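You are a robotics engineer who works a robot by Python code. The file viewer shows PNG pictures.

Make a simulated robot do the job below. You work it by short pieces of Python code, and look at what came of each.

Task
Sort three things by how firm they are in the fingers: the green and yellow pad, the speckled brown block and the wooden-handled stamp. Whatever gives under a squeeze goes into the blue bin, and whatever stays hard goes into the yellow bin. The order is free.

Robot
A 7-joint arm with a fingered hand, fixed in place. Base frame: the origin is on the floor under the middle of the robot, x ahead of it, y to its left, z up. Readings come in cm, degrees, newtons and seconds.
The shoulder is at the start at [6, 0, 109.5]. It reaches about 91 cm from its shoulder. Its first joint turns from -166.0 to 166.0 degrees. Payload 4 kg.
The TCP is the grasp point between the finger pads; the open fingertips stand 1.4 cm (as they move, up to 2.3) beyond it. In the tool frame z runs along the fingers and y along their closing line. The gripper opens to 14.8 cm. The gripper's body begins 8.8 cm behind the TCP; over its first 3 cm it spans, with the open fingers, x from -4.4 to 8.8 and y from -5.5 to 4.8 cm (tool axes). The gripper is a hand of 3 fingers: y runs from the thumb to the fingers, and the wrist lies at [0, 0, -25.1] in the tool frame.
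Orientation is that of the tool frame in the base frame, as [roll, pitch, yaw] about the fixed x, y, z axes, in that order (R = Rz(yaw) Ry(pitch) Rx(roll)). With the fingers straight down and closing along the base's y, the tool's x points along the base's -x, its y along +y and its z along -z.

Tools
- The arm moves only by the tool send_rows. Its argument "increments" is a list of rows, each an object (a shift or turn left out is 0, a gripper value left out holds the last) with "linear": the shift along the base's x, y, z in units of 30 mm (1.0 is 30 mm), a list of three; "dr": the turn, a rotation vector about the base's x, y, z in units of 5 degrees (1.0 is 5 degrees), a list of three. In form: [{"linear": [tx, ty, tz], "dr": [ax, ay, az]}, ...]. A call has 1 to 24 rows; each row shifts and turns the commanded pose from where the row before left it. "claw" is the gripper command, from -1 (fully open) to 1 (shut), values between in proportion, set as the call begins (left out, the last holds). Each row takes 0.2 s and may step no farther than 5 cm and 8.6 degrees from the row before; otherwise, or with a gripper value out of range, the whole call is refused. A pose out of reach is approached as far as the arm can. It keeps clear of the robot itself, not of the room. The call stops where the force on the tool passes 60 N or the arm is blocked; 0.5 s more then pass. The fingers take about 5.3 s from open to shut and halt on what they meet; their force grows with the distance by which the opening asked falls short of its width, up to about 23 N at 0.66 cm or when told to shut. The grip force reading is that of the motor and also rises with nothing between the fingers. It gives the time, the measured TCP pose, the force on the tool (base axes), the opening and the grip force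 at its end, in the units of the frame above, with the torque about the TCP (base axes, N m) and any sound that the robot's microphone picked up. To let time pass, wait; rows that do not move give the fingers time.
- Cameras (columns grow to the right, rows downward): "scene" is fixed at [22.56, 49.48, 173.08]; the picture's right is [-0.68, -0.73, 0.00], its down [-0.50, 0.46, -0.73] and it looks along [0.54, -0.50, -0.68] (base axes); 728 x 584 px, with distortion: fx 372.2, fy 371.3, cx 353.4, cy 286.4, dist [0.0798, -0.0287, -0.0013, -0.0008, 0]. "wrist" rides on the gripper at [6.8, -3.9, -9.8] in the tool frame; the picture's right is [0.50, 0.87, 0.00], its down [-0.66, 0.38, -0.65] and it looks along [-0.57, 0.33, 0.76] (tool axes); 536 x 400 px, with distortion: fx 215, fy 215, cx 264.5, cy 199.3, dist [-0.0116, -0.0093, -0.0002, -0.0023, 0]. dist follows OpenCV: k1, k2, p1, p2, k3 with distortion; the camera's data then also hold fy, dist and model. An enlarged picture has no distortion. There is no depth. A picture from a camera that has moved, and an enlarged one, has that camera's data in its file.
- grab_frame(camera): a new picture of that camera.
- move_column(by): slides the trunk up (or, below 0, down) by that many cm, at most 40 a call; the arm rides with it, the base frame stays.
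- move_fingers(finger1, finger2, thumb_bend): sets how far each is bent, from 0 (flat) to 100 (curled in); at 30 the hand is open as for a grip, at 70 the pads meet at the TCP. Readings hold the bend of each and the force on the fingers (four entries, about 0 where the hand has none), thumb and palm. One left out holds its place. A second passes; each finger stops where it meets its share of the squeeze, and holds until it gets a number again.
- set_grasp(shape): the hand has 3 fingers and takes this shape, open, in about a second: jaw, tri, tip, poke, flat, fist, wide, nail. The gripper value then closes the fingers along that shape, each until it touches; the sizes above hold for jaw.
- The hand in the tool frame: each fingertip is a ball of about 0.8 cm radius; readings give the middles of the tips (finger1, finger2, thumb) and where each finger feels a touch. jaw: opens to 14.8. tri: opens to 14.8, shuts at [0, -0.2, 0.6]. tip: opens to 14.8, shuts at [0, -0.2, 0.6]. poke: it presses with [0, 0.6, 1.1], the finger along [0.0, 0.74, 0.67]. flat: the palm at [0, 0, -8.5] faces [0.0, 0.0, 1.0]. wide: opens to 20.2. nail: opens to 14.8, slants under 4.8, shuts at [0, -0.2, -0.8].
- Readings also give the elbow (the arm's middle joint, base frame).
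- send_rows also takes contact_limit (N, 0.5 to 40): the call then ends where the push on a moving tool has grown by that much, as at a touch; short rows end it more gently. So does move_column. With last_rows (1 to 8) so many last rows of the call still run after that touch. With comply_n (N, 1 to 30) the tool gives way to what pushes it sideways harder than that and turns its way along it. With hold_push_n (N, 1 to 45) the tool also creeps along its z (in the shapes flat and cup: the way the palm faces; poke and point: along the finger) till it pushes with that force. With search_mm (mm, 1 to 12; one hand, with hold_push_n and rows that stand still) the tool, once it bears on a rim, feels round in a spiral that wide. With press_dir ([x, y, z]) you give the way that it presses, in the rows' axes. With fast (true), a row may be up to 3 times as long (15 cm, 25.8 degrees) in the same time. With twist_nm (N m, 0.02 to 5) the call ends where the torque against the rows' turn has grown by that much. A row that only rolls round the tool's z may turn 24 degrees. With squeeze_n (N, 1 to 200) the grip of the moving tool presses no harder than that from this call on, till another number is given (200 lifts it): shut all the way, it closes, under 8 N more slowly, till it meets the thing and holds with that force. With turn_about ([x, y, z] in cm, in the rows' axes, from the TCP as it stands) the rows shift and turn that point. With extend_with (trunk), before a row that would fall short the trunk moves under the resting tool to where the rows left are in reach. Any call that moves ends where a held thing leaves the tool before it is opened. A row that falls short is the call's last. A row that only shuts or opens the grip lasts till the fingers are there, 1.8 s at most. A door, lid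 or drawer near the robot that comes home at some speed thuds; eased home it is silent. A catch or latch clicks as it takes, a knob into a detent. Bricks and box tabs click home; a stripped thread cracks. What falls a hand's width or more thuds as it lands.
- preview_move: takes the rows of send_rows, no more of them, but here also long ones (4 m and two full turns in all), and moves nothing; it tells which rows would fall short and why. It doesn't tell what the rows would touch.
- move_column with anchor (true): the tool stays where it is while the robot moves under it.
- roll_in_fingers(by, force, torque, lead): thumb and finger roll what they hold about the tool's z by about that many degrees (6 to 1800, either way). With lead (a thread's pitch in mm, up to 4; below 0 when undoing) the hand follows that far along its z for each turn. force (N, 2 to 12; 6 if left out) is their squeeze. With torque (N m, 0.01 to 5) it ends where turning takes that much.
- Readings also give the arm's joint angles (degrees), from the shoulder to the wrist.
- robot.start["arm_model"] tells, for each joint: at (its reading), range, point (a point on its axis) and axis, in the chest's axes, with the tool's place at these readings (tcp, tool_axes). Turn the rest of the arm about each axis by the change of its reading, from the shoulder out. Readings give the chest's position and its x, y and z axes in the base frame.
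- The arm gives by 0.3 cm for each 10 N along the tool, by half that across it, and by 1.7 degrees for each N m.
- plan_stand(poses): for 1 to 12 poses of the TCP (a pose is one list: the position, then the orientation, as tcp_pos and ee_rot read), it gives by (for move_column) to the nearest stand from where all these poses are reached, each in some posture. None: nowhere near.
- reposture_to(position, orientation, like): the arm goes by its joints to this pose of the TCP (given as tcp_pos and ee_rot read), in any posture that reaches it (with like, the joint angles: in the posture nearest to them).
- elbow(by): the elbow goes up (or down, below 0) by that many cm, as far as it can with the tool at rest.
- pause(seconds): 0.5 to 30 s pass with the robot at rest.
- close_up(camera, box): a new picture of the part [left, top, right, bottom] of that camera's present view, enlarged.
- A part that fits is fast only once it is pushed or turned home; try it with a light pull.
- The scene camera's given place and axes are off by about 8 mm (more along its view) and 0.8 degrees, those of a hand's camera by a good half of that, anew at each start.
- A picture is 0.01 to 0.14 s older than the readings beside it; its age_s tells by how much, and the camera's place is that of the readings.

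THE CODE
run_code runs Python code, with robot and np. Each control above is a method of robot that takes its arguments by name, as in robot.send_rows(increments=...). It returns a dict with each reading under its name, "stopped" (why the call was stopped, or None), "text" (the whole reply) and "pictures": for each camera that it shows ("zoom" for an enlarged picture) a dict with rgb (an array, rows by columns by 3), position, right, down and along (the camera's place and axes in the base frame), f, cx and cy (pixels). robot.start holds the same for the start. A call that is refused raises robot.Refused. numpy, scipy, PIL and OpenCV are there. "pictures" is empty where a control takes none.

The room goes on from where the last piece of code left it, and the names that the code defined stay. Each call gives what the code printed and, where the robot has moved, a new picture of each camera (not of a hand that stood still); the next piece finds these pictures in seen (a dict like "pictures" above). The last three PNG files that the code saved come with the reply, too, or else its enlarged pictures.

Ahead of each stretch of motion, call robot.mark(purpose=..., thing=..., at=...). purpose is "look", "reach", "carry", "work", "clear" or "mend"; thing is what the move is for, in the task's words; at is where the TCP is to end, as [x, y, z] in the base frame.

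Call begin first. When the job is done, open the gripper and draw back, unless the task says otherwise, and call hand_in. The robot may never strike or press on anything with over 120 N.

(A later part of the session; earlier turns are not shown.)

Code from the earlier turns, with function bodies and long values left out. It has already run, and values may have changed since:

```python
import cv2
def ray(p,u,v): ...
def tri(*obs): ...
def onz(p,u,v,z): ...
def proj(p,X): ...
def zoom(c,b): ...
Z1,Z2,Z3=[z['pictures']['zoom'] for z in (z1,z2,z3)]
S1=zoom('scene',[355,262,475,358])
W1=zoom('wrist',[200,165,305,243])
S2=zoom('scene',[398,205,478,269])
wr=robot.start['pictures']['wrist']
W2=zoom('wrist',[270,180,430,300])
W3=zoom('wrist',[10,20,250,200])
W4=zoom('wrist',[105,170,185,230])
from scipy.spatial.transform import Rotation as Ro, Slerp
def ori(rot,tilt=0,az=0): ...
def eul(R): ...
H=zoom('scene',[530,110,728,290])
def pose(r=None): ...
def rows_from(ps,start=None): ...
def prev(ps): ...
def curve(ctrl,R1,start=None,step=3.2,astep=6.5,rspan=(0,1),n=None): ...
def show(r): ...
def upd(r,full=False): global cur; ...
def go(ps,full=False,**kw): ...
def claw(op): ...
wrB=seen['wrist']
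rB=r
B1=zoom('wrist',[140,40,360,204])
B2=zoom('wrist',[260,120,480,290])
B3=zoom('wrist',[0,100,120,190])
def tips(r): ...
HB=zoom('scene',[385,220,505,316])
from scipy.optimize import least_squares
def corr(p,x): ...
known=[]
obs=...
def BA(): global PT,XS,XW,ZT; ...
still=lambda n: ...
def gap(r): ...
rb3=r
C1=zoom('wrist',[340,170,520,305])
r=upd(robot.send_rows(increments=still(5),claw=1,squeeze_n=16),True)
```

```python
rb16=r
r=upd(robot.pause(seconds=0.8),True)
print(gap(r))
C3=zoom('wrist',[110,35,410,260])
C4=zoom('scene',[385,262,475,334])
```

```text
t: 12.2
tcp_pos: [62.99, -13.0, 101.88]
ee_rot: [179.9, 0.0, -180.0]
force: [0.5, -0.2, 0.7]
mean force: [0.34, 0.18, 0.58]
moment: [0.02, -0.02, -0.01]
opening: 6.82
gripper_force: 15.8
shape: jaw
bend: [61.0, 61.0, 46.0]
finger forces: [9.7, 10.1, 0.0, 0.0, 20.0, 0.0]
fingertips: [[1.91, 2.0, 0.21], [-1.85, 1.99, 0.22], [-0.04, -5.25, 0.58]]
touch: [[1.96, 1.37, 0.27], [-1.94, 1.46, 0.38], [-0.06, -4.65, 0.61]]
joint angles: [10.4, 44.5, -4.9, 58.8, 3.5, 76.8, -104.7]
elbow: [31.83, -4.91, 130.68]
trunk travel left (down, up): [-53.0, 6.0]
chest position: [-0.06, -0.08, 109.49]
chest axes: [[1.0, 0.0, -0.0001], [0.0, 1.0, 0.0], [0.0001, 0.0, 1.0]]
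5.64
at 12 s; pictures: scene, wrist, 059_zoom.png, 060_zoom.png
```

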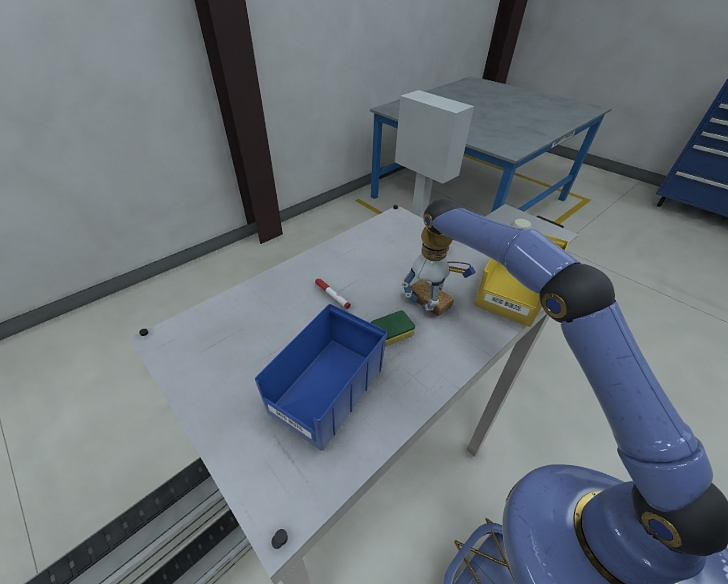

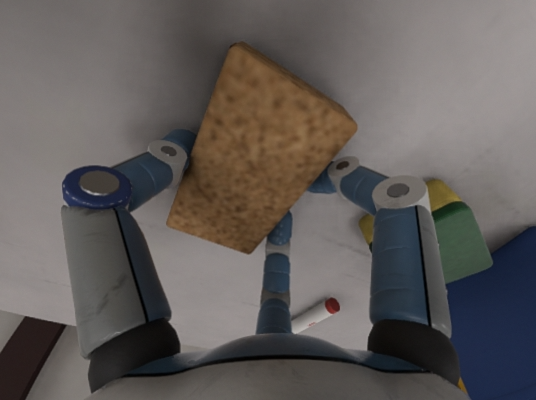

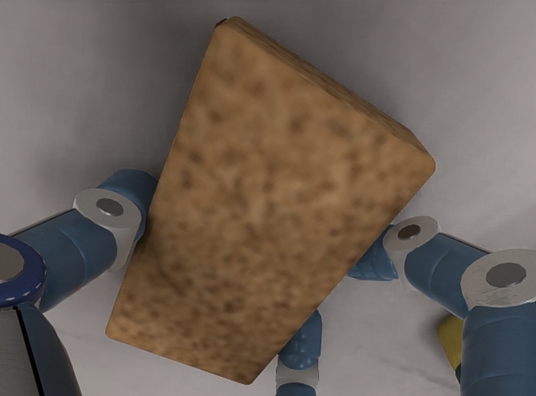

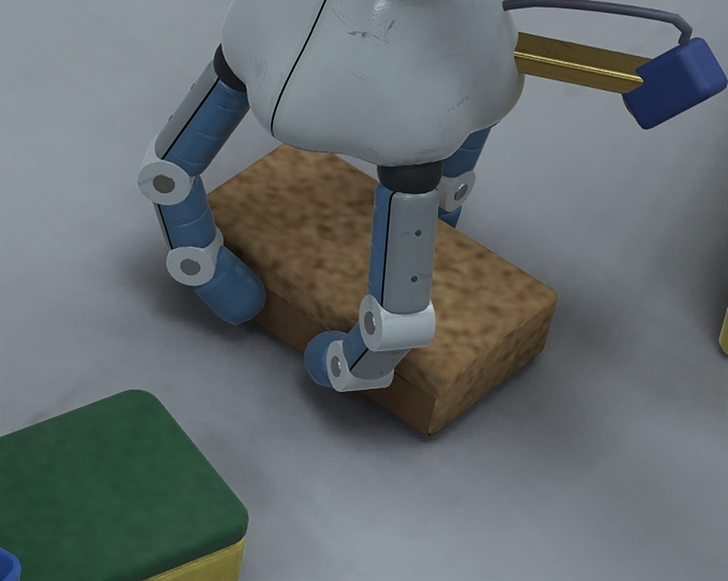

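```python
def tool_hit(p,r,uv,n,d):
    o,v=ray(corr(p,XW),*uv);P0,R=pose(r);o=R.inv().apply(o-P0);v=R.inv().apply(v);n=np.array(n,float)
    return (o+v*(d-o@n)/(v@n)).round(2)
wrD=seen['wrist']
for p,rr,uvs in [(wrD,r,[(96,182),(168,150),(62,190)]),(wrB,rB,[(84,183),(130,134),(45,190)]),(wr,robot.start,[(102,181),(114,127),(67,187)])]:
    print(rr['fingertips'][2],[tool_hit(p,rr,uv,[1,0,0],0.95) for uv in uvs])
Z1c,Z2c=corr(Z1,XS),corr(Z2,XS)
print('yellow base',onz(Z1c,386,348,ZT),onz(Z1c,564,416,ZT))
for dz in (0.2,0.6):
  print('yellow floor',onz(Z1c,470,197,ZT+dz),onz(Z1c,622,250,ZT+dz))
  print('blue floor',onz(Z2c,356,218,ZT+dz))
Y1=zoom('scene',[455,215,595,330])
```

```text
[-0.04, -5.25, 0.58] [array([ 0.95, -6.78, -4.91]), array([ 0.95, -5.64, -1.87]), array([ 0.95, -7.27, -5.6 ])]
[0.05, -7.1, 0.65] [array([ 0.95, -6.87, -4.85]), array([ 0.95, -7.01, -1.65]), array([ 0.95, -7.43, -5.52])]
[0.04, -8.19, 0.61] [array([ 0.95, -6.7 , -4.52]), array([ 0.95, -7.76, -1.6 ]), array([ 0.95, -7.26, -5.19])]
yellow base [ 53.52 -22.24  99.89] [ 40.13 -26.25  99.89]
yellow floor [ 59.64 -44.27 100.09] [ 46.58 -47.65 100.09]
blue floor [ 69.53  13.67 100.09]
yellow floor [ 59.43 -43.75 100.49] [ 46.45 -47.11 100.49]
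blue floor [ 69.27  13.87 100.49]
at 12 s; pictures: 062_zoom.png
```

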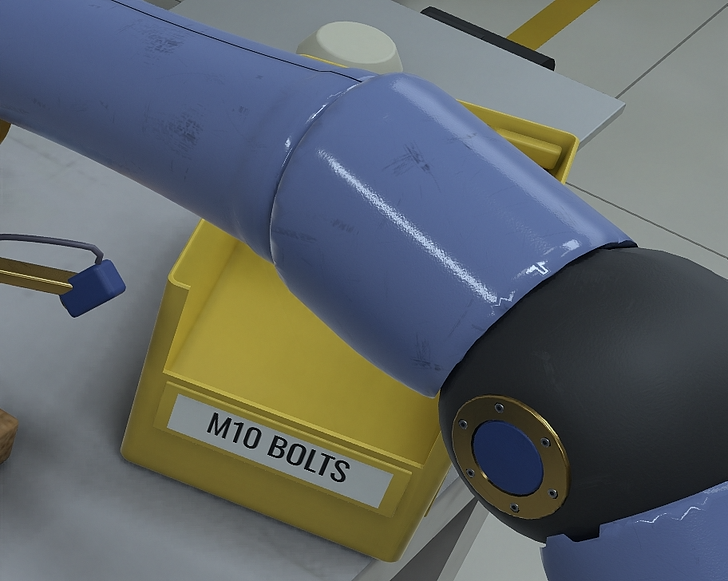

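```python
ps=curve([[63,-13,117],[62,-14,119.5],[54,-26,118],[50.5,-31.45,116.2]],ori(-73.7),rspan=(0.12,1),astep=7.5)
print(len(ps),[p.round(1).tolist() for p,_ in ps],prev(ps))
robot.mark(purpose='carry',thing='speckled brown block',at=[50.5,-31.45,102.4])
r=go(ps,squeeze_n=7,full=True);print(gap(r))
```

```text
14 [[63.0, -13.0, 103.4], [63.0, -13.0, 105.3], [62.9, -13.1, 107.6], [62.7, -13.4, 110.2], [62.3, -13.9, 112.9], [61.4, -15.2, 115.4], [59.9, -17.3, 117.0], [58.2, -19.8, 117.7], [56.6, -22.3, 117.8], [55.0, -24.6, 117.6], [53.6, -26.8, 117.3], [52.3, -28.7, 117.0], [51.3, -30.2, 116.6], [50.5, -31.4, 116.2]] every row is in reach
fingertips at the last pose, as now bent (base frame): [[52.0, -29.1, 116.1], [53.1, -32.8, 116.1], [45.6, -33.0, 115.7]]
t: 14.2
tcp_pos: [59.56, -18.04, 117.27]
ee_rot: [-180.0, 0.3, 146.0]
force: [0.3, 0.1, 0.4]
moment: [0.0, 0.01, 0.02]
opening: 4.89
gripper_force: 0.1
shape: jaw
bend: [60.0, 60.0, 55.0]
finger forces: [0.1, 0.0, 0.0, 0.0, 0.0, 0.0]
fingertips: [[2.46, 1.37, 0.56], [-2.48, 1.42, 0.48], [-0.01, -3.57, 0.65]]
joint angles: [15.2, 43.1, -9.9, 34.5, 6.7, 102.5, -76.9]
elbow: [30.47, -7.42, 131.67]
joints allow a turn about the tool's z of: [260.0, -100.0]
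trunk travel left (down, up): [-53.0, 6.0]
chest position: [-0.04, -0.05, 109.49]
chest axes: [[1.0, 0.0001, -0.0003], [-0.0001, 1.0, -0.0003], [0.0003, 0.0003, 1.0]]
heard: thud
stopped in row 8: the held thing left the tool; the commanded pose is now the measured one
3.36
at 14 s; pictures: scene, wrist
```

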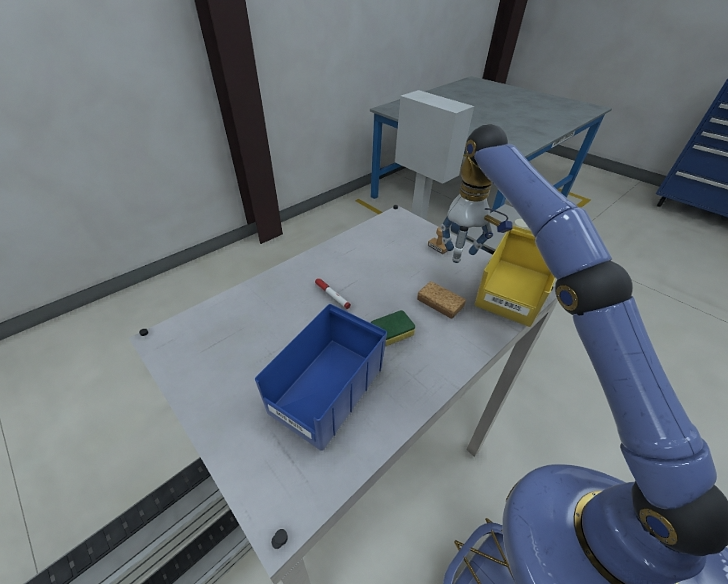

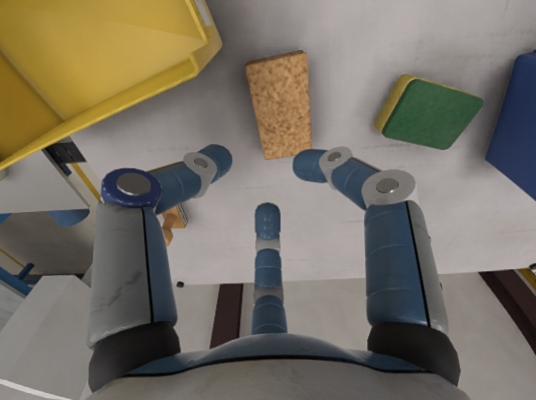

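```python
wrE=seen['wrist'];rE=r
E1=zoom('wrist',[190,35,370,170])
E2=zoom('wrist',[360,45,535,215])
E3=zoom('scene',[400,215,580,360])
```

```text
at 16 s; pictures: 066_zoom.png, 067_zoom.png, 068_zoom.png
```

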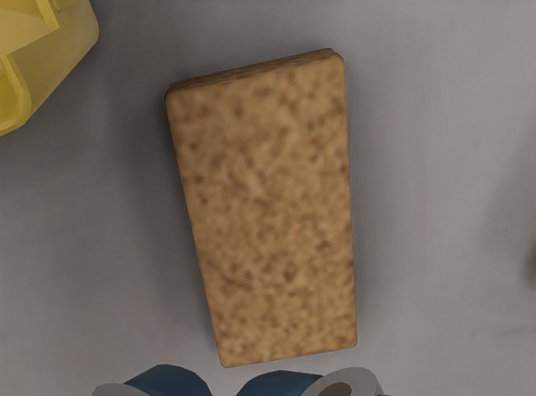

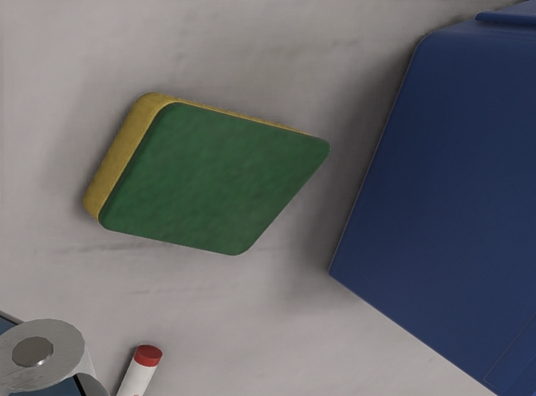

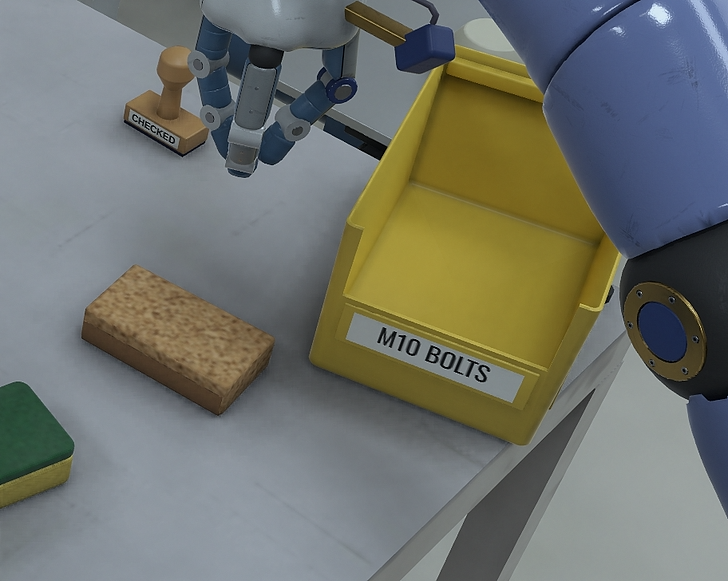

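```python
E4=zoom('wrist',[0,0,240,180])
E5=zoom('wrist',[130,190,220,257])
E6=zoom('scene',[400,265,490,337])
```

```text
at 16 s; pictures: 069_zoom.png, 070_zoom.png, 071_zoom.png
```

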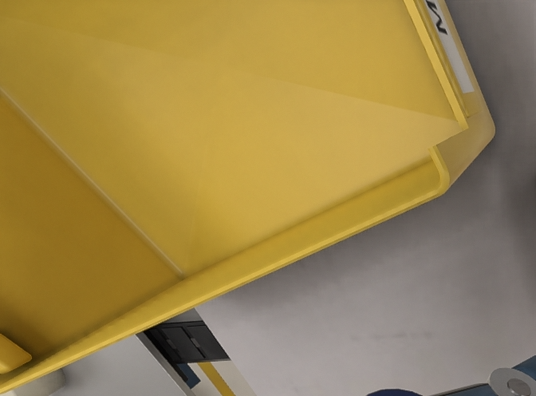

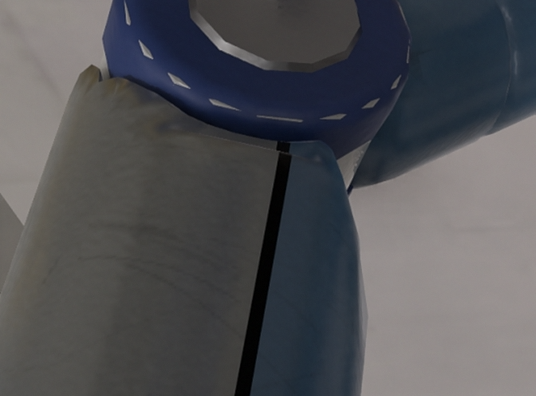

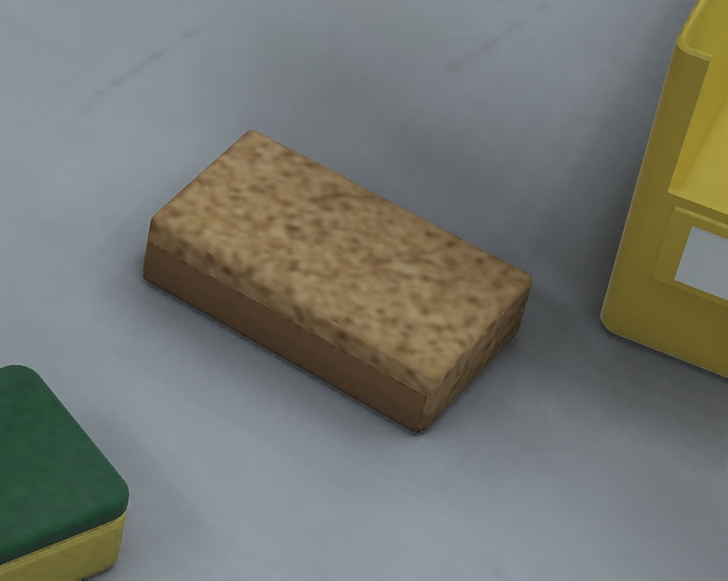

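```python
obs.update({
'c--':[('s',E6,(533,281),3),('w',E1,(165,95),2)],
'c-+':[('s',E6,(428,388),5),('w',E1,(344,55),2)],
'c++':[('s',E6,(151,222),3),('w',E1,(357,347),2)],
'c+-':[('s',E6,(251,128),3),('w',E1,(222,368),2)],
'p4':[('w',W1,(506,291),4),('w',E2,(328,146),4),('w',C1,(438,270),5)],
'yfloor+-':[('s',E3,(411,181),3),('w',E4,(186,276),5)],
'yfront':[('s',E6,(671,191),4),('w',E4,(465,127),4)],
})
obs['p1'].append(('w',E2,(101,223),4));obs['p2'].append(('w',E2,(169,104),4));obs['p3'].append(('w',E2,(240,254),4))
obs['Tblue+-'].append(('w',E2,(329,272),3));obs['pen'].append(('w',E2,(149,355),3));obs['y++'].append(('w',E4,(447,190),4))
BA()
cb=np.mean([PT[k] for k in('c--','c-+','c++','c+-')],0);d=PT['c++']+PT['c+-']-PT['c--']-PT['c-+'];yawb=np.degrees(np.arctan2(d[1],d[0]));print(cb,yawb)
print([onz(corr(E1,XW),*uv,102.5) for uv in [(165,95),(344,55),(357,347),(222,368)]])
g=robot.grab_frame(camera='wrist');print(g['text'])
```

```text
cost 14.94891285878282 [ 0.22  0.13  1.9  -0.09 -0.55 -0.41] [-0.32  0.02 -0.34 -0.23 -0.03  0.6 ] table 99.87 0.17
b-- [ 57.46 -17.56 102.44] [0.1  0.09 0.21]
b-+ [ 57.65 -11.43 102.11] [0.11 0.1  0.22]
b++ [ 68.3  -11.49 102.5 ] [0.16 0.1  0.2 ]
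b+- [ 68.28 -17.55 102.56] [0.17 0.09 0.22]
Tb-+ [ 57.53 -11.55  99.89] [0.1  0.11 0.17]
Tb-- [ 57.54 -17.55  99.89] [0.1  0.1  0.18]
p1 [ 63.45  -4.22 102.73] [0.19 0.18 0.28]
p2 [ 57.61  -2.7  102.73] [0.14 0.2  0.27]
p3 [ 65.87   4.36 102.91] [0.19 0.2  0.25]
pen [ 75.5    3.53 100.7 ] [0.25 0.2  0.27]
Ts-+ [ 73.18 -33.69  99.83] [0.18 0.15 0.19]
Ts++ [ 79.1  -33.79  99.87] [0.22 0.17 0.19]
s++ [ 79.29 -33.86 101.52] [0.21 0.17 0.21]
s-+ [ 73.12 -33.57 101.63] [0.33 0.34 0.39]
blue-- [ 56.01   9.84 112.28] [0.23 0.21 0.27]
blue+- [ 70.11  13.53 112.39] [0.31 0.23 0.31]
blue++ [ 64.    35.87 112.67] [0.36 0.3  0.4 ]
Tblue+- [69.73 13.94 99.87] [0.28 0.33 0.19]
y-- [ 45.91 -47.94 112.13] [0.29 0.42 0.48]
y+- [ 60.07 -43.97 112.13] [0.36 0.38 0.43]
y++ [ 53.84 -22.06 112.02] [0.14 0.17 0.32]
y-+ [ 39.55 -25.72 112.41] [0.23 0.27 0.41]
bolt [ 43.54 -42.56 100.86] [0.5  0.6  1.19]
c-- [ 55.19 -19.95 102.23] [0.09 0.1  0.22]
c-+ [ 54.54 -13.79 101.98] [0.1  0.1  0.29]
c++ [ 65.4  -12.7  102.38] [0.14 0.1  0.21]
c+- [ 66.08 -18.8  102.36] [0.15 0.11 0.23]
p4 [ 59.96   5.71 103.06] [0.15 0.31 0.21]
yfloor+- [ 59.24 -43.33 100.52] [0.68 1.76 1.54]
yfront [ 52.72 -22.34 106.5 ] [0.12 0.21 0.3 ]
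[ 60.30182678 -16.31029814 102.23929975] 5.86296298652849
[array([ 55.13, -19.93, 102.5 ]), array([ 54.46, -13.88, 102.5 ]), array([ 65.38, -12.72, 102.5 ]), array([ 65.98, -18.8 , 102.5 ])]
taken
at 16 s; pictures: none, as the robot has not moved
```

```python
robot.mark(purpose='mend',thing='speckled brown block',at=[60.3,-14.3,101.65])
ps=curve([[60.3,-14.3,115],[60.3,-14.3,105.5]],ori(4.5),rspan=(0,0.75),n=20)
r=go(ps,claw=claw(12.8))
```

```text
{'stopped': None, 't': 20.1, 'tcp_pos': [60.06, -14.2, 105.45], 'ee_rot': [-179.8, 0.0, -175.8], 'force': [0.3, 0.3, 0.1], 'opening': 12.76, 'gripper_force': 0.1, 'bend': [35.0, 35.0, 36.0], 'finger forces': [0.1, 0.0, 0.1, 0.0, 0.0, 0.0], 'fingertips': [[6.3, 3.56, 0.57], [-6.19, 3.59, 0.57], [-0.03, -7.13, 0.62]], 'joint angles': [13.4, 38.1, -2.4, 63.9, 1.4, 78.0, -109.8], 'trunk travel left (down, up)': [-53.0, 6.0]}
at 20 s; pictures: scene, wrist
```

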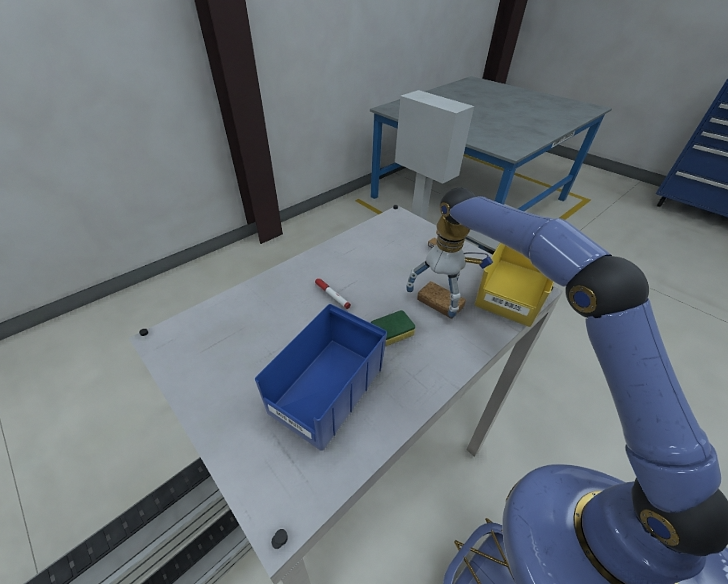

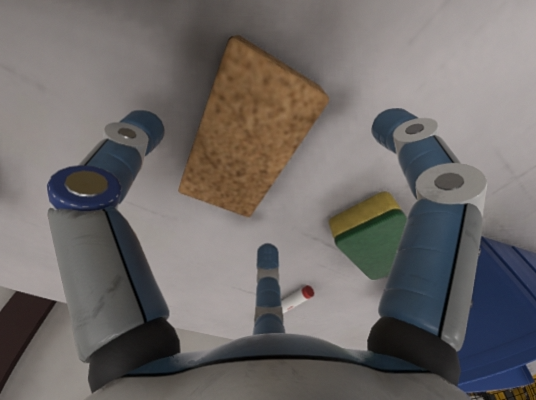

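```python
wrF=seen['wrist']
print([onz(corr(wrF,XW),*uv,102.4) for uv in [(229,38),(328,97),(250,217),(179,191)]])
r=go(curve([[60.25,-14.4,101.7]],ori(5.0),step=1.5),contact_limit=5)
if not r['stopped']:
    r=upd(robot.send_rows(increments=still(2),claw=1,squeeze_n=9));print(gap(r),r.get('touch'))
    for i in range(3):
        if r['finger forces'][4]>6 and min(r['finger forces'][:2])>2.5: break
        r=upd(robot.send_rows(increments=still(3)));print(gap(r),r.get('touch'))
    F0=zoom('wrist',[90,20,410,260])
    if r['finger forces'][4]>6:
        robot.mark(purpose='carry',thing='speckled brown block',at=[50.5,-31.45,102.2])
        r=go(curve([[60.6,-14.0,105.0]],ori(5.0),step=1.2));print(gap(r),r.get('touch'))
        F1=zoom('wrist',[90,20,410,260])
        F2=zoom('scene',[400,235,510,323])
```

```text
[array([ 55.33, -19.98, 102.4 ]), array([ 54.61, -14.02, 102.4 ]), array([ 65.42, -12.66, 102.4 ]), array([ 65.99, -18.73, 102.4 ])]
{'stopped': None, 't': 22.0, 'tcp_pos': [60.47, -14.47, 101.72], 'ee_rot': [-179.9, 0.0, -174.7], 'force': [-0.4, -1.2, -0.2], 'opening': 12.76, 'gripper_force': 0.0, 'bend': [35.0, 35.0, 36.0], 'finger forces': [0.1, 0.1, 0.1, 0.1, 0.0, 0.0], 'fingertips': [[6.3, 3.56, 0.57], [-6.19, 3.59, 0.57], [-0.03, -7.13, 0.62]], 'joint angles': [13.8, 39.9, -1.9, 67.6, 1.2, 72.5, -110.9], 'trunk travel left (down, up)': [-53.0, 6.0]}
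{'stopped': None, 't': 27.7, 'tcp_pos': [60.49, -14.47, 101.77], 'ee_rot': [-179.9, 0.1, -174.7], 'force': [0.0, 0.1, 0.2], 'opening': 7.57, 'gripper_force': 0.1, 'bend': [50.0, 58.0, 45.0], 'finger forces': [0.0, 3.8, 0.0, 0.0, 3.6, 0.0], 'fingertips': [[3.88, 2.29, 0.61], [-2.38, 1.69, 0.87], [-0.06, -5.88, 0.52]], 'joint angles': [13.8, 39.8, -1.9, 67.6, 1.2, 72.5, -110.9], 'trunk travel left (down, up)': [-53.0, 6.0]}
6.27 [None, [-2.43, 1.19, 0.75], [0.08, -5.29, 0.53]]
{'stopped': None, 't': 28.8, 'tcp_pos': [60.5, -14.38, 101.84], 'ee_rot': [-179.8, 0.3, -174.7], 'force': [1.8, 1.2, 2.9], 'opening': 7.19, 'gripper_force': 0.1, 'bend': [50.0, 60.0, 44.0], 'finger forces': [0.0, 6.9, 0.0, 0.0, 5.1, 0.0], 'fingertips': [[3.88, 2.29, 0.61], [-1.98, 1.62, 0.92], [-0.02, -6.13, 0.43]], 'joint angles': [13.9, 39.8, -1.9, 67.6, 1.3, 72.5, -111.0], 'trunk travel left (down, up)': [-53.0, 6.0]}
6.49 [None, [-2.1, 1.07, 1.1], [0.15, -5.52, 0.3]]
{'stopped': None, 't': 29.9, 'tcp_pos': [60.51, -14.36, 101.83], 'ee_rot': [-179.9, 0.4, -174.7], 'force': [2.3, 0.7, 3.8], 'opening': 6.91, 'gripper_force': 0.1, 'bend': [50.0, 63.0, 42.0], 'finger forces': [0.0, 9.8, 0.1, 0.0, 6.1, 0.0], 'fingertips': [[3.88, 2.29, 0.61], [-1.45, 1.39, 0.84], [-0.04, -6.43, 0.47]], 'joint angles': [13.9, 39.7, -1.9, 67.5, 1.3, 72.5, -111.0], 'trunk travel left (down, up)': [-53.0, 6.0]}
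6.67 [None, [-1.49, 0.94, 1.22], [0.06, -5.81, 0.06]]
{'stopped': None, 't': 30.8, 'tcp_pos': [60.55, -14.54, 101.75], 'ee_rot': [-179.8, 0.2, -174.7], 'force': [-0.2, -0.1, 0.2], 'opening': 6.25, 'gripper_force': 8.8, 'bend': [59.0, 68.0, 44.0], 'finger forces': [0.1, 11.8, 0.1, 0.0, 12.0, 0.0], 'fingertips': [[2.56, 1.53, 0.34], [-0.3, 1.54, 0.63], [-0.06, -6.17, 0.49]], 'joint angles': [13.8, 39.8, -1.9, 67.7, 1.2, 72.4, -110.9], 'trunk travel left (down, up)': [-53.0, 6.0]}
6.1 [None, [-0.57, 1.12, 0.6], [0.16, -5.75, 0.08]]
{'stopped': None, 't': 31.9, 'tcp_pos': [60.71, -13.88, 104.95], 'ee_rot': [179.9, -0.2, -175.3], 'force': [-0.3, 0.1, -0.7], 'opening': 6.23, 'gripper_force': 9.1, 'bend': [59.0, 69.0, 44.0], 'finger forces': [0.1, 12.0, 0.0, 0.1, 12.1, 0.0], 'fingertips': [[2.56, 1.53, 0.34], [-0.33, 1.51, 0.62], [-0.06, -6.17, 0.49]], 'joint angles': [13.5, 38.9, -1.7, 63.3, 1.2, 77.9, -109.8], 'trunk travel left (down, up)': [-53.0, 6.0]}
6.09 [None, [-0.55, 1.18, 0.56], [0.26, -5.58, -0.1]]
at 32 s; pictures: scene, wrist, 080_zoom.png, 082_zoom.png, 083_zoom.png
```

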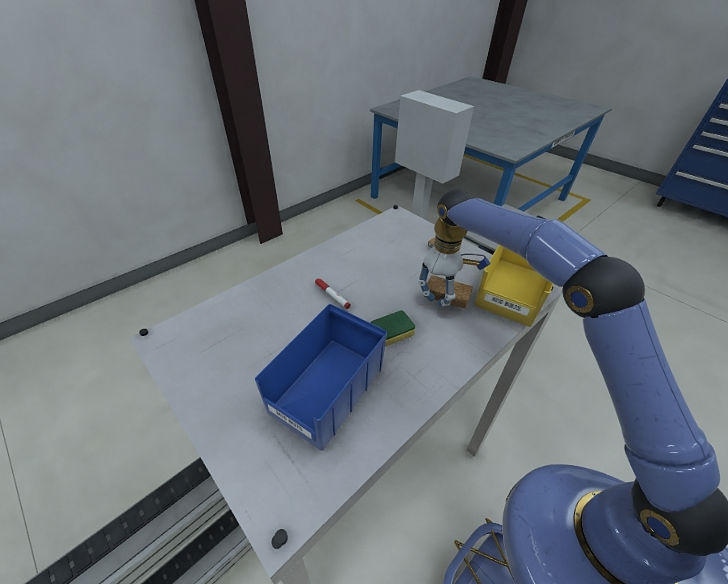

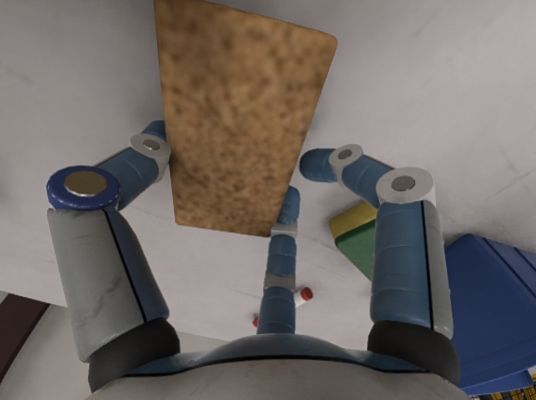

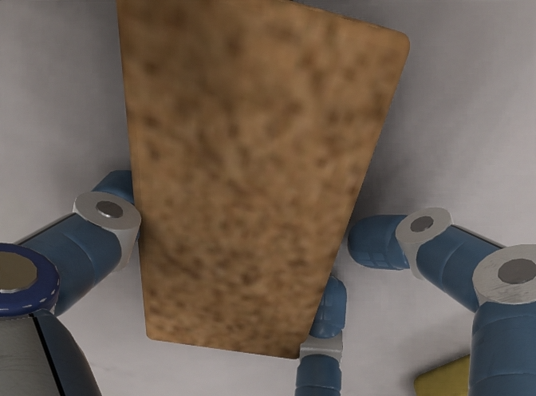

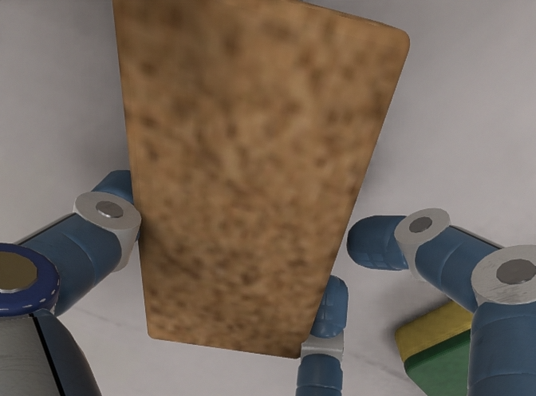

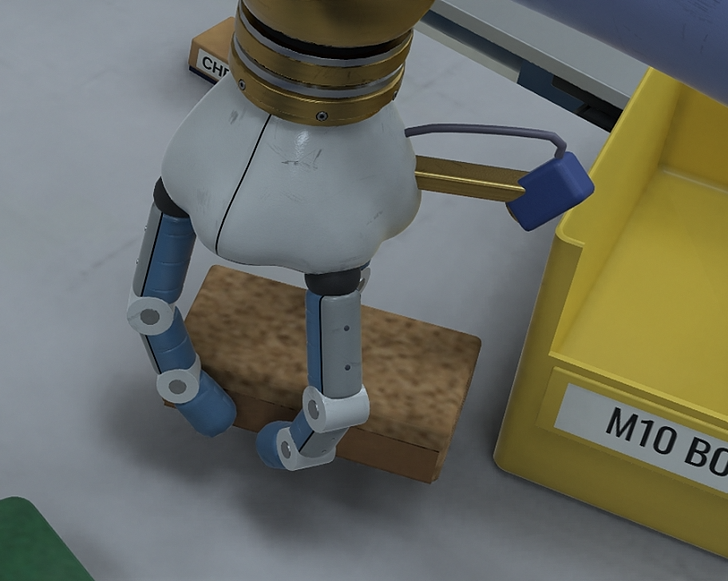

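```python
r=upd(robot.pause(seconds=1.0),True)
F3=zoom('wrist',[90,20,410,260])
def flow(a,b,box):
    A=cv2.cvtColor(a['rgb'],cv2.COLOR_RGB2GRAY);B=cv2.cvtColor(b['rgb'],cv2.COLOR_RGB2GRAY)
    pts=np.array([[x,y] for y in np.linspace(box[1],box[3],3) for x in np.linspace(box[0],box[2],3)],np.float32)
    q,st,_=cv2.calcOpticalFlowPyrLK(A,B,pts,None,winSize=(41,41))
    return (q-pts).round(1).tolist()
print(flow(F0,F1,(170,60,280,310)));print(flow(F1,F3,(170,60,280,310)))
print([tool_hit(F3,r,uv,[0,0,1],-0.7) for uv in [(410,33),(298,358),(148,337)]])
```

```text
t: 32.9
tcp_pos: [60.71, -13.92, 104.91]
ee_rot: [179.9, -0.2, -175.3]
force: [0.7, -0.1, -0.2]
mean force: [-0.13, -0.02, -0.05]
moment: [0.0, -0.01, 0.01]
opening: 6.23
gripper_force: 8.8
shape: jaw
bend: [59.0, 69.0, 44.0]
finger forces: [0.1, 12.0, 0.0, 0.0, 12.0, 0.1]
fingertips: [[2.56, 1.53, 0.34], [-0.33, 1.51, 0.62], [-0.06, -6.17, 0.49]]
touch: [-, [-0.49, 1.01, 0.53], [0.25, -5.73, -0.02]]
joint angles: [13.5, 39.0, -1.7, 63.3, 1.3, 78.0, -109.9]
elbow: [29.32, -5.76, 133.22]
trunk travel left (down, up): [-53.0, 6.0]
chest position: [-0.06, -0.08, 109.49]
chest axes: [[1.0, 0.0, -0.0001], [0.0, 1.0, 0.0], [0.0001, 0.0, 1.0]]
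[[-2.799999952316284, -1.899999976158142], [-7.300000190734863, -7.800000190734863], [-3.799999952316284, -2.299999952316284], [0.5, 1.2000000476837158], [-1.399999976158142, 0.4000000059604645], [-2.0999999046325684, 0.20000000298023224], [0.800000011920929, -0.5], [0.4000000059604645, -0.30000001192092896], [0.10000000149011612, 0.10000000149011612]]
[[-0.20000000298023224, 0.6000000238418579], [0.8999999761581421, 1.2999999523162842], [-0.20000000298023224, 1.2999999523162842], [-0.20000000298023224, -0.30000001192092896], [-0.0, -0.20000000298023224], [0.4000000059604645, -0.30000001192092896], [0.0, 0.20000000298023224], [-0.10000000149011612, -0.0], [0.30000001192092896, -0.30000001192092896]]
[array([ 7.77, -1.78, -0.7 ]), array([-2.79,  1.63, -0.7 ]), array([-4.52, -4.19, -0.7 ])]
at 33 s; pictures: scene, wrist, 086_zoom.png
```

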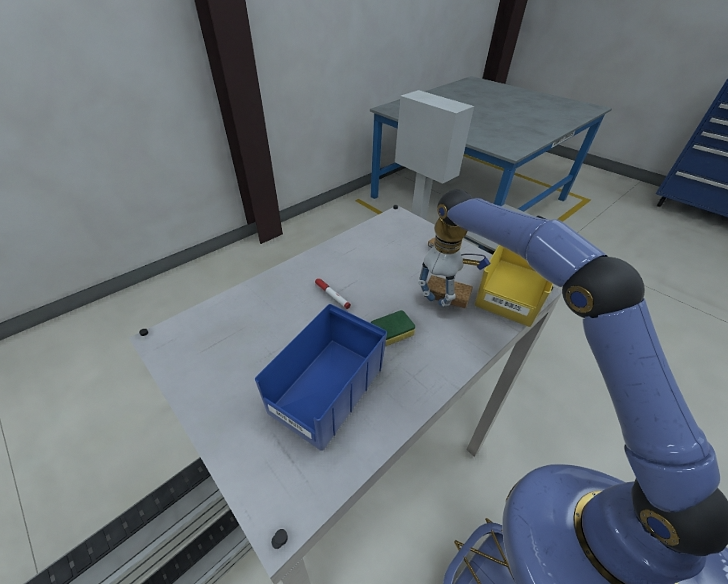

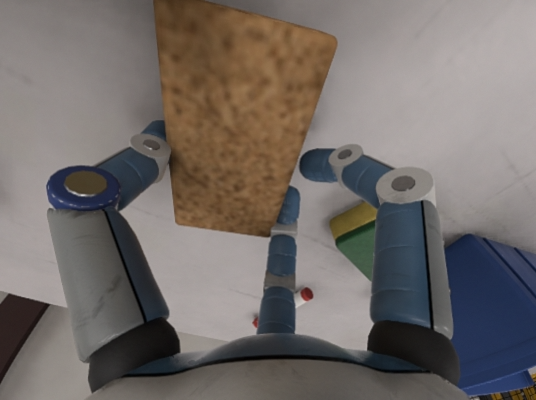

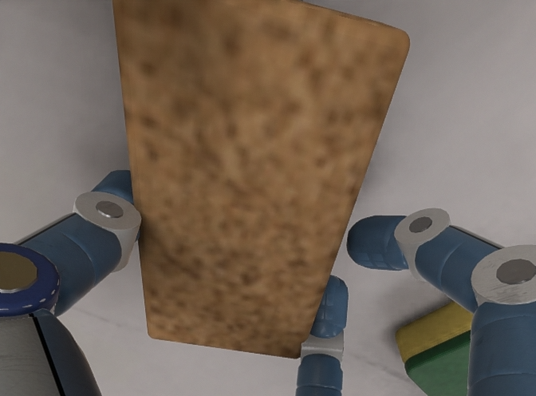

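```python
ps=curve([[61.3,-13.5,118],[61.3,-13.5,118.5],[55,-25,117.5],[50.8,-32.4,115.8]],ori(-73.9),rspan=(0.29,1),step=2.2,astep=6.0)
print(len(ps),[p.round(1).tolist() for p,_ in ps])
robot.mark(purpose='carry',thing='speckled brown block',at=[50.8,-32.4,102.2])
r=go(ps,full=True)
G1=zoom('wrist',[0,0,536,400]);rG=r
```

```text
24 [[60.7, -13.9, 105.6], [60.8, -13.9, 106.5], [60.8, -13.8, 107.5], [60.9, -13.8, 108.7], [60.9, -13.8, 109.9], [60.9, -13.9, 111.3], [60.9, -14.0, 112.7], [60.7, -14.3, 114.1], [60.4, -15.0, 115.5], [59.9, -16.0, 116.5], [59.1, -17.4, 117.1], [58.4, -18.8, 117.3], [57.6, -20.2, 117.4], [56.8, -21.6, 117.4], [56.0, -23.0, 117.3], [55.3, -24.4, 117.1], [54.6, -25.7, 117.0], [53.9, -26.9, 116.8], [53.2, -28.1, 116.6], [52.6, -29.2, 116.5], [52.1, -30.1, 116.3], [51.6, -31.0, 116.1], [51.2, -31.8, 115.9], [50.8, -32.4, 115.8]]
t: 38.2
tcp_pos: [50.56, -32.33, 115.82]
ee_rot: [179.7, 0.0, 106.2]
force: [-0.3, -0.2, -0.5]
moment: [-0.02, -0.03, 0.02]
opening: 6.23
gripper_force: 8.9
shape: jaw
bend: [59.0, 69.0, 44.0]
finger forces: [0.0, 12.0, 0.1, 0.0, 12.1, 0.0]
fingertips: [[2.53, 1.49, 0.3], [-0.33, 1.51, 0.62], [-0.06, -6.17, 0.49]]
touch: [-, [-0.51, 1.08, 0.5], [0.17, -5.72, 0.07]]
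joint angles: [29.2, 37.6, -15.2, 47.5, 9.5, 95.7, -56.6]
elbow: [25.89, -12.22, 133.93]
joints allow a turn about the tool's z of: [240.0, -120.0]
trunk travel left (down, up): [-53.0, 6.0]
chest position: [-0.06, -0.08, 109.49]
chest axes: [[1.0, 0.0, -0.0001], [0.0, 1.0, 0.0], [0.0001, 0.0, 1.0]]
at 38 s; pictures: scene, wrist, 089_zoom.png
```

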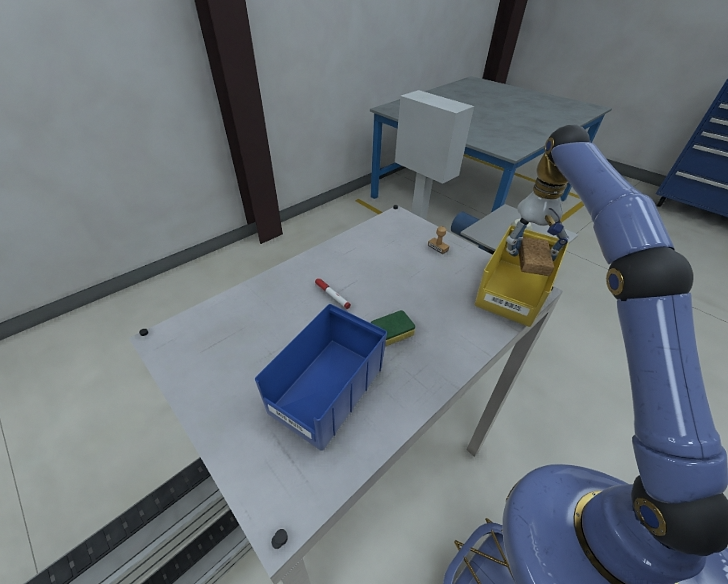

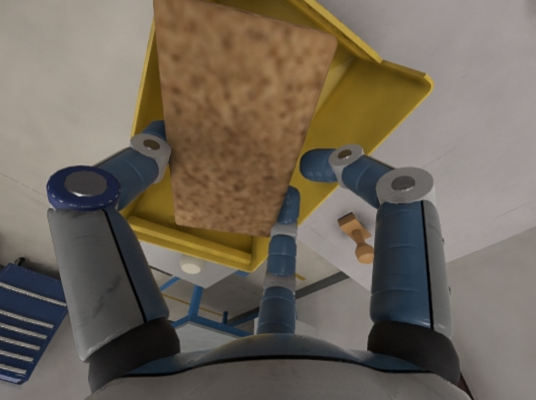

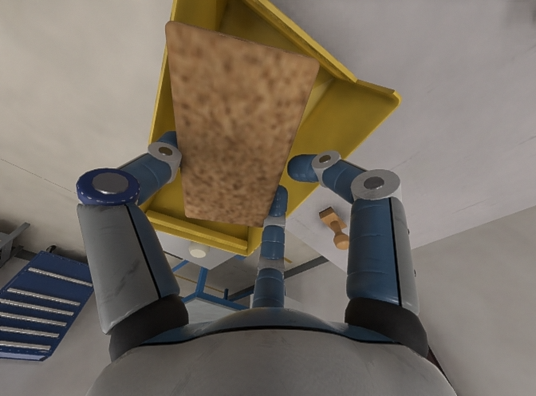

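```python
G2=zoom('wrist',[90,0,290,150])
G3=zoom('wrist',[270,30,470,180])
G4=zoom('wrist',[310,205,400,272])
```

```text
at 38 s; pictures: 091_zoom.png, 092_zoom.png, 093_zoom.png
```

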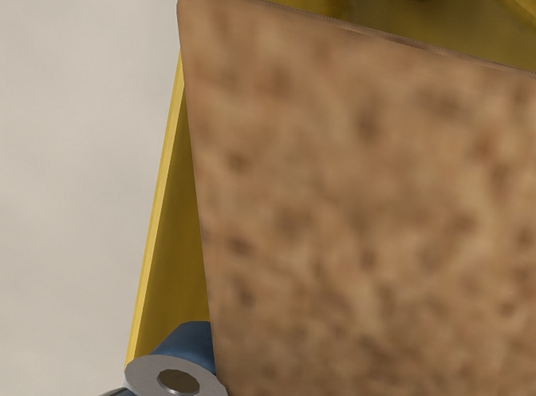

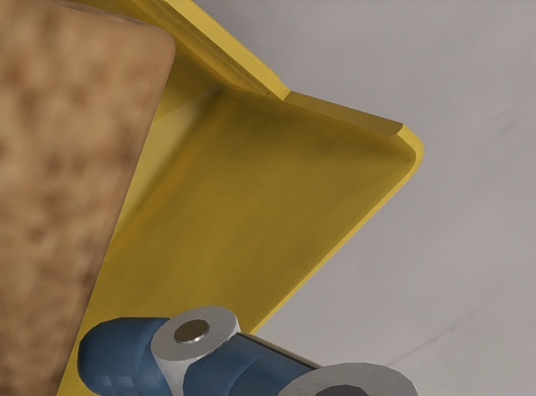

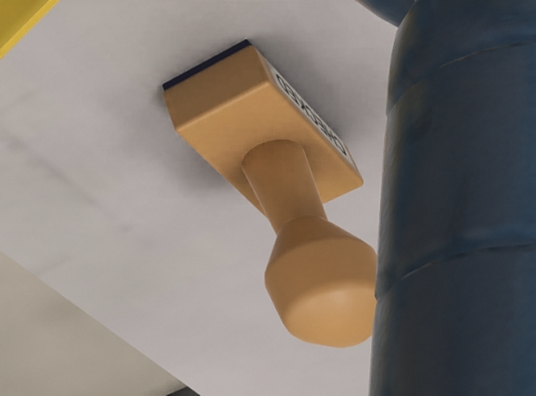

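```python
obs['y++'].append(('w',G3,(421,153),5));obs['yfront'].append(('w',G3,(288,94),5))
obs['Ts-+'].append(('w',G4,(247,39),3));obs['s++'].append(('w',G4,(363,185),3));obs['s-+'].append(('w',G4,(270,81),4))
obs['Ts--']=[('s',S2,(459,413),3),('w',G4,(162,85),3)]
obs['s--']=[('s',S2,(469,372),3),('w',G4,(175,129),3)]
obs['knob']=[('s',S2,(394,237),4),('w',G4,(324,288),4)]
obs['flange']=[('s',E6,(711,56),4),('w',E4,(433,147),4),('w',G3,(402,128),4)]
BA()
Pg,Rg=pose(rG)
for zz in (112.0,112.3):
  for nm,p,uvs in [('thumb side inner',G2,[(184,90),(137,345)]),('thumb outer',G2,[(174,85),(127,350)]),('finger side inner',G3,[(408,170),(254,329)]),('outer',G3,[(414,174),(260,331)])]:
    print(zz,nm,[Rg.inv().apply(onz(corr(p,XW),*uv,zz)-Pg).round(2) for uv in uvs],[onz(corr(p,XW),*uv,zz) for uv in uvs])
print(Rg.inv().apply(PT['yfront']-Pg))
```

```text
cost 19.586743911680642 [ 0.22  0.55  1.79  0.09 -0.54 -0.71] [-0.25  0.03 -0.42 -0.1  -0.12  0.35] table 99.82 0.18
b-- [ 57.4  -17.61 102.44] [0.1  0.09 0.22]
b-+ [ 57.58 -11.47 102.1 ] [0.11 0.1  0.23]
b++ [ 68.26 -11.5  102.46] [0.16 0.11 0.21]
b+- [ 68.27 -17.58 102.54] [0.17 0.09 0.23]
Tb-+ [ 57.46 -11.6   99.85] [0.11 0.1  0.18]
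Tb-- [ 57.5  -17.62  99.85] [0.11 0.1  0.19]
p1 [ 63.35  -4.23 102.69] [0.19 0.17 0.28]
p2 [ 57.5   -2.72 102.7 ] [0.14 0.19 0.27]
p3 [ 65.75   4.37 102.84] [0.19 0.2  0.25]
pen [ 75.39   3.55 100.62] [0.25 0.2  0.27]
Ts-+ [ 73.32 -33.88  99.77] [0.15 0.12 0.18]
Ts++ [ 79.26 -33.94  99.83] [0.2  0.16 0.2 ]
s++ [ 79.46 -34.02 101.49] [0.21 0.15 0.2 ]
s-+ [ 73.34 -33.84 101.5 ] [0.2  0.17 0.23]
blue-- [ 55.89   9.85 112.15] [0.22 0.21 0.27]
blue+- [ 70.    13.58 112.23] [0.31 0.23 0.31]
blue++ [ 63.81  35.94 112.41] [0.35 0.3  0.37]
Tblue+- [69.54 13.87 99.82] [0.25 0.28 0.2 ]
y-- [ 45.96 -48.07 112.24] [0.29 0.42 0.48]
y+- [ 60.15 -44.06 112.22] [0.36 0.37 0.42]
y++ [ 53.69 -21.94 112.19] [0.13 0.1  0.2 ]
y-+ [ 39.51 -25.8  112.45] [0.23 0.27 0.42]
bolt [ 43.54 -42.7  100.96] [0.49 0.6  1.18]
c-- [ 55.09 -19.96 102.32] [0.09 0.1  0.24]
c-+ [ 54.43 -13.8  102.04] [0.09 0.09 0.3 ]
c++ [ 65.31 -12.69 102.39] [0.13 0.1  0.21]
c+- [ 66.01 -18.79 102.39] [0.16 0.12 0.25]
p4 [ 59.81   5.66 103.03] [0.13 0.28 0.2 ]
yfloor+- [ 59.14 -43.07 100.93] [0.66 1.71 1.49]
yfront [ 52.67 -22.29 106.68] [0.1  0.11 0.22]
Ts-- [ 73.23 -36.73  99.8 ] [0.17 0.15 0.19]
s-- [ 73.27 -36.84 101.46] [0.22 0.17 0.24]
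knob [ 76.43 -35.55 106.  ] [0.26 0.18 0.23]
flange [ 52.68 -22.11 112.33] [0.09 0.08 0.16]
112.0 thumb side inner [array([ 3.64, -8.77,  3.77]), array([-2.44, -8.8 ,  3.77])] [array([ 41.14, -31.28, 112.  ]), array([ 42.81, -37.12, 112.  ])]
112.0 thumb outer [array([ 3.62, -8.97,  3.77]), array([-2.71, -9.  ,  3.77])] [array([ 40.96, -31.35, 112.  ]), array([ 42.69, -37.44, 112.  ])]
112.0 finger side inner [array([8.8 , 6.06, 3.85]), array([4.  , 6.14, 3.85])] [array([ 53.94, -22.18, 112.  ]), array([ 55.36, -26.77, 112.  ])]
112.0 outer [array([8.82, 6.26, 3.85]), array([4.05, 6.34, 3.85])] [array([ 54.13, -22.11, 112.  ]), array([ 55.54, -26.67, 112.  ])]
112.3 thumb side inner [array([ 3.7 , -8.68,  3.47]), array([-2.24, -8.7 ,  3.47])] [array([ 41.21, -31.19, 112.3 ]), array([ 42.85, -36.9 , 112.3 ])]
112.3 thumb outer [array([ 3.69, -8.86,  3.47]), array([-2.5 , -8.9 ,  3.47])] [array([ 41.04, -31.25, 112.3 ]), array([ 42.73, -37.21, 112.3 ])]
112.3 finger side inner [array([8.76, 5.83, 3.55]), array([4.07, 5.91, 3.55])] [array([ 53.73, -22.29, 112.3 ]), array([ 55.12, -26.77, 112.3 ])]
112.3 outer [array([8.78, 6.03, 3.55]), array([4.1 , 6.11, 3.55])] [array([ 53.92, -22.21, 112.3 ]), array([ 55.3 , -26.68, 112.3 ])]
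[9.05821526 4.77593176 9.16813121]
at 38 s; pictures: none, as the robot has not moved
```

```python
r=go(curve([[50.62,-32.55,108.6]],ori(-73.8),step=2.0))
r=go(curve([[50.62,-32.55,101.85]],ori(-73.8),step=0.8),contact_limit=3,full=True)
G5=zoom('scene',[460,215,600,330])
```

```text
{'stopped': None, 't': 39.6, 'tcp_pos': [50.45, -32.71, 108.66], 'ee_rot': [-179.8, 0.3, 106.2], 'force': [-0.1, -0.3, -0.6], 'opening': 6.23, 'gripper_force': 9.0, 'bend': [59.0, 69.0, 44.0], 'finger forces': [0.0, 12.0, 0.0, 0.0, 12.2, 0.1], 'fingertips': [[2.53, 1.49, 0.3], [-0.33, 1.51, 0.62], [-0.06, -6.17, 0.49]], 'joint angles': [26.3, 36.7, -18.0, 62.4, 10.5, 82.4, -58.5], 'trunk travel left (down, up)': [-53.0, 6.0]}
t: 43.2
tcp_pos: [50.68, -32.52, 102.09]
ee_rot: [180.0, -0.1, 106.2]
force: [-0.2, 0.0, 0.1]
moment: [0.0, 0.03, -0.01]
opening: 6.22
gripper_force: 9.2
shape: jaw
bend: [59.0, 69.0, 44.0]
finger forces: [0.1, 12.0, 0.0, 0.0, 12.2, 0.1]
fingertips: [[2.53, 1.49, 0.3], [-0.23, 1.62, 0.67], [-0.06, -6.17, 0.49]]
touch: [-, [-0.47, 1.02, 0.54], [0.29, -5.69, 0.09]]
joint angles: [26.1, 38.5, -16.9, 70.6, 11.2, 72.3, -59.1]
elbow: [26.83, -11.49, 133.68]
joints allow a turn about the tool's z of: [250.0, -130.0]
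trunk travel left (down, up): [-53.0, 6.0]
chest position: [-0.06, -0.08, 109.47]
chest axes: [[1.0, 0.0, -0.0001], [0.0, 1.0, 0.0], [0.0001, 0.0, 1.0]]
stopped in row 11: the force on the tool changed by as much as was asked; the commanded pose now lies on the row's line, as far along as the tool got
at 43 s; pictures: scene, wrist, 096_zoom.png
```

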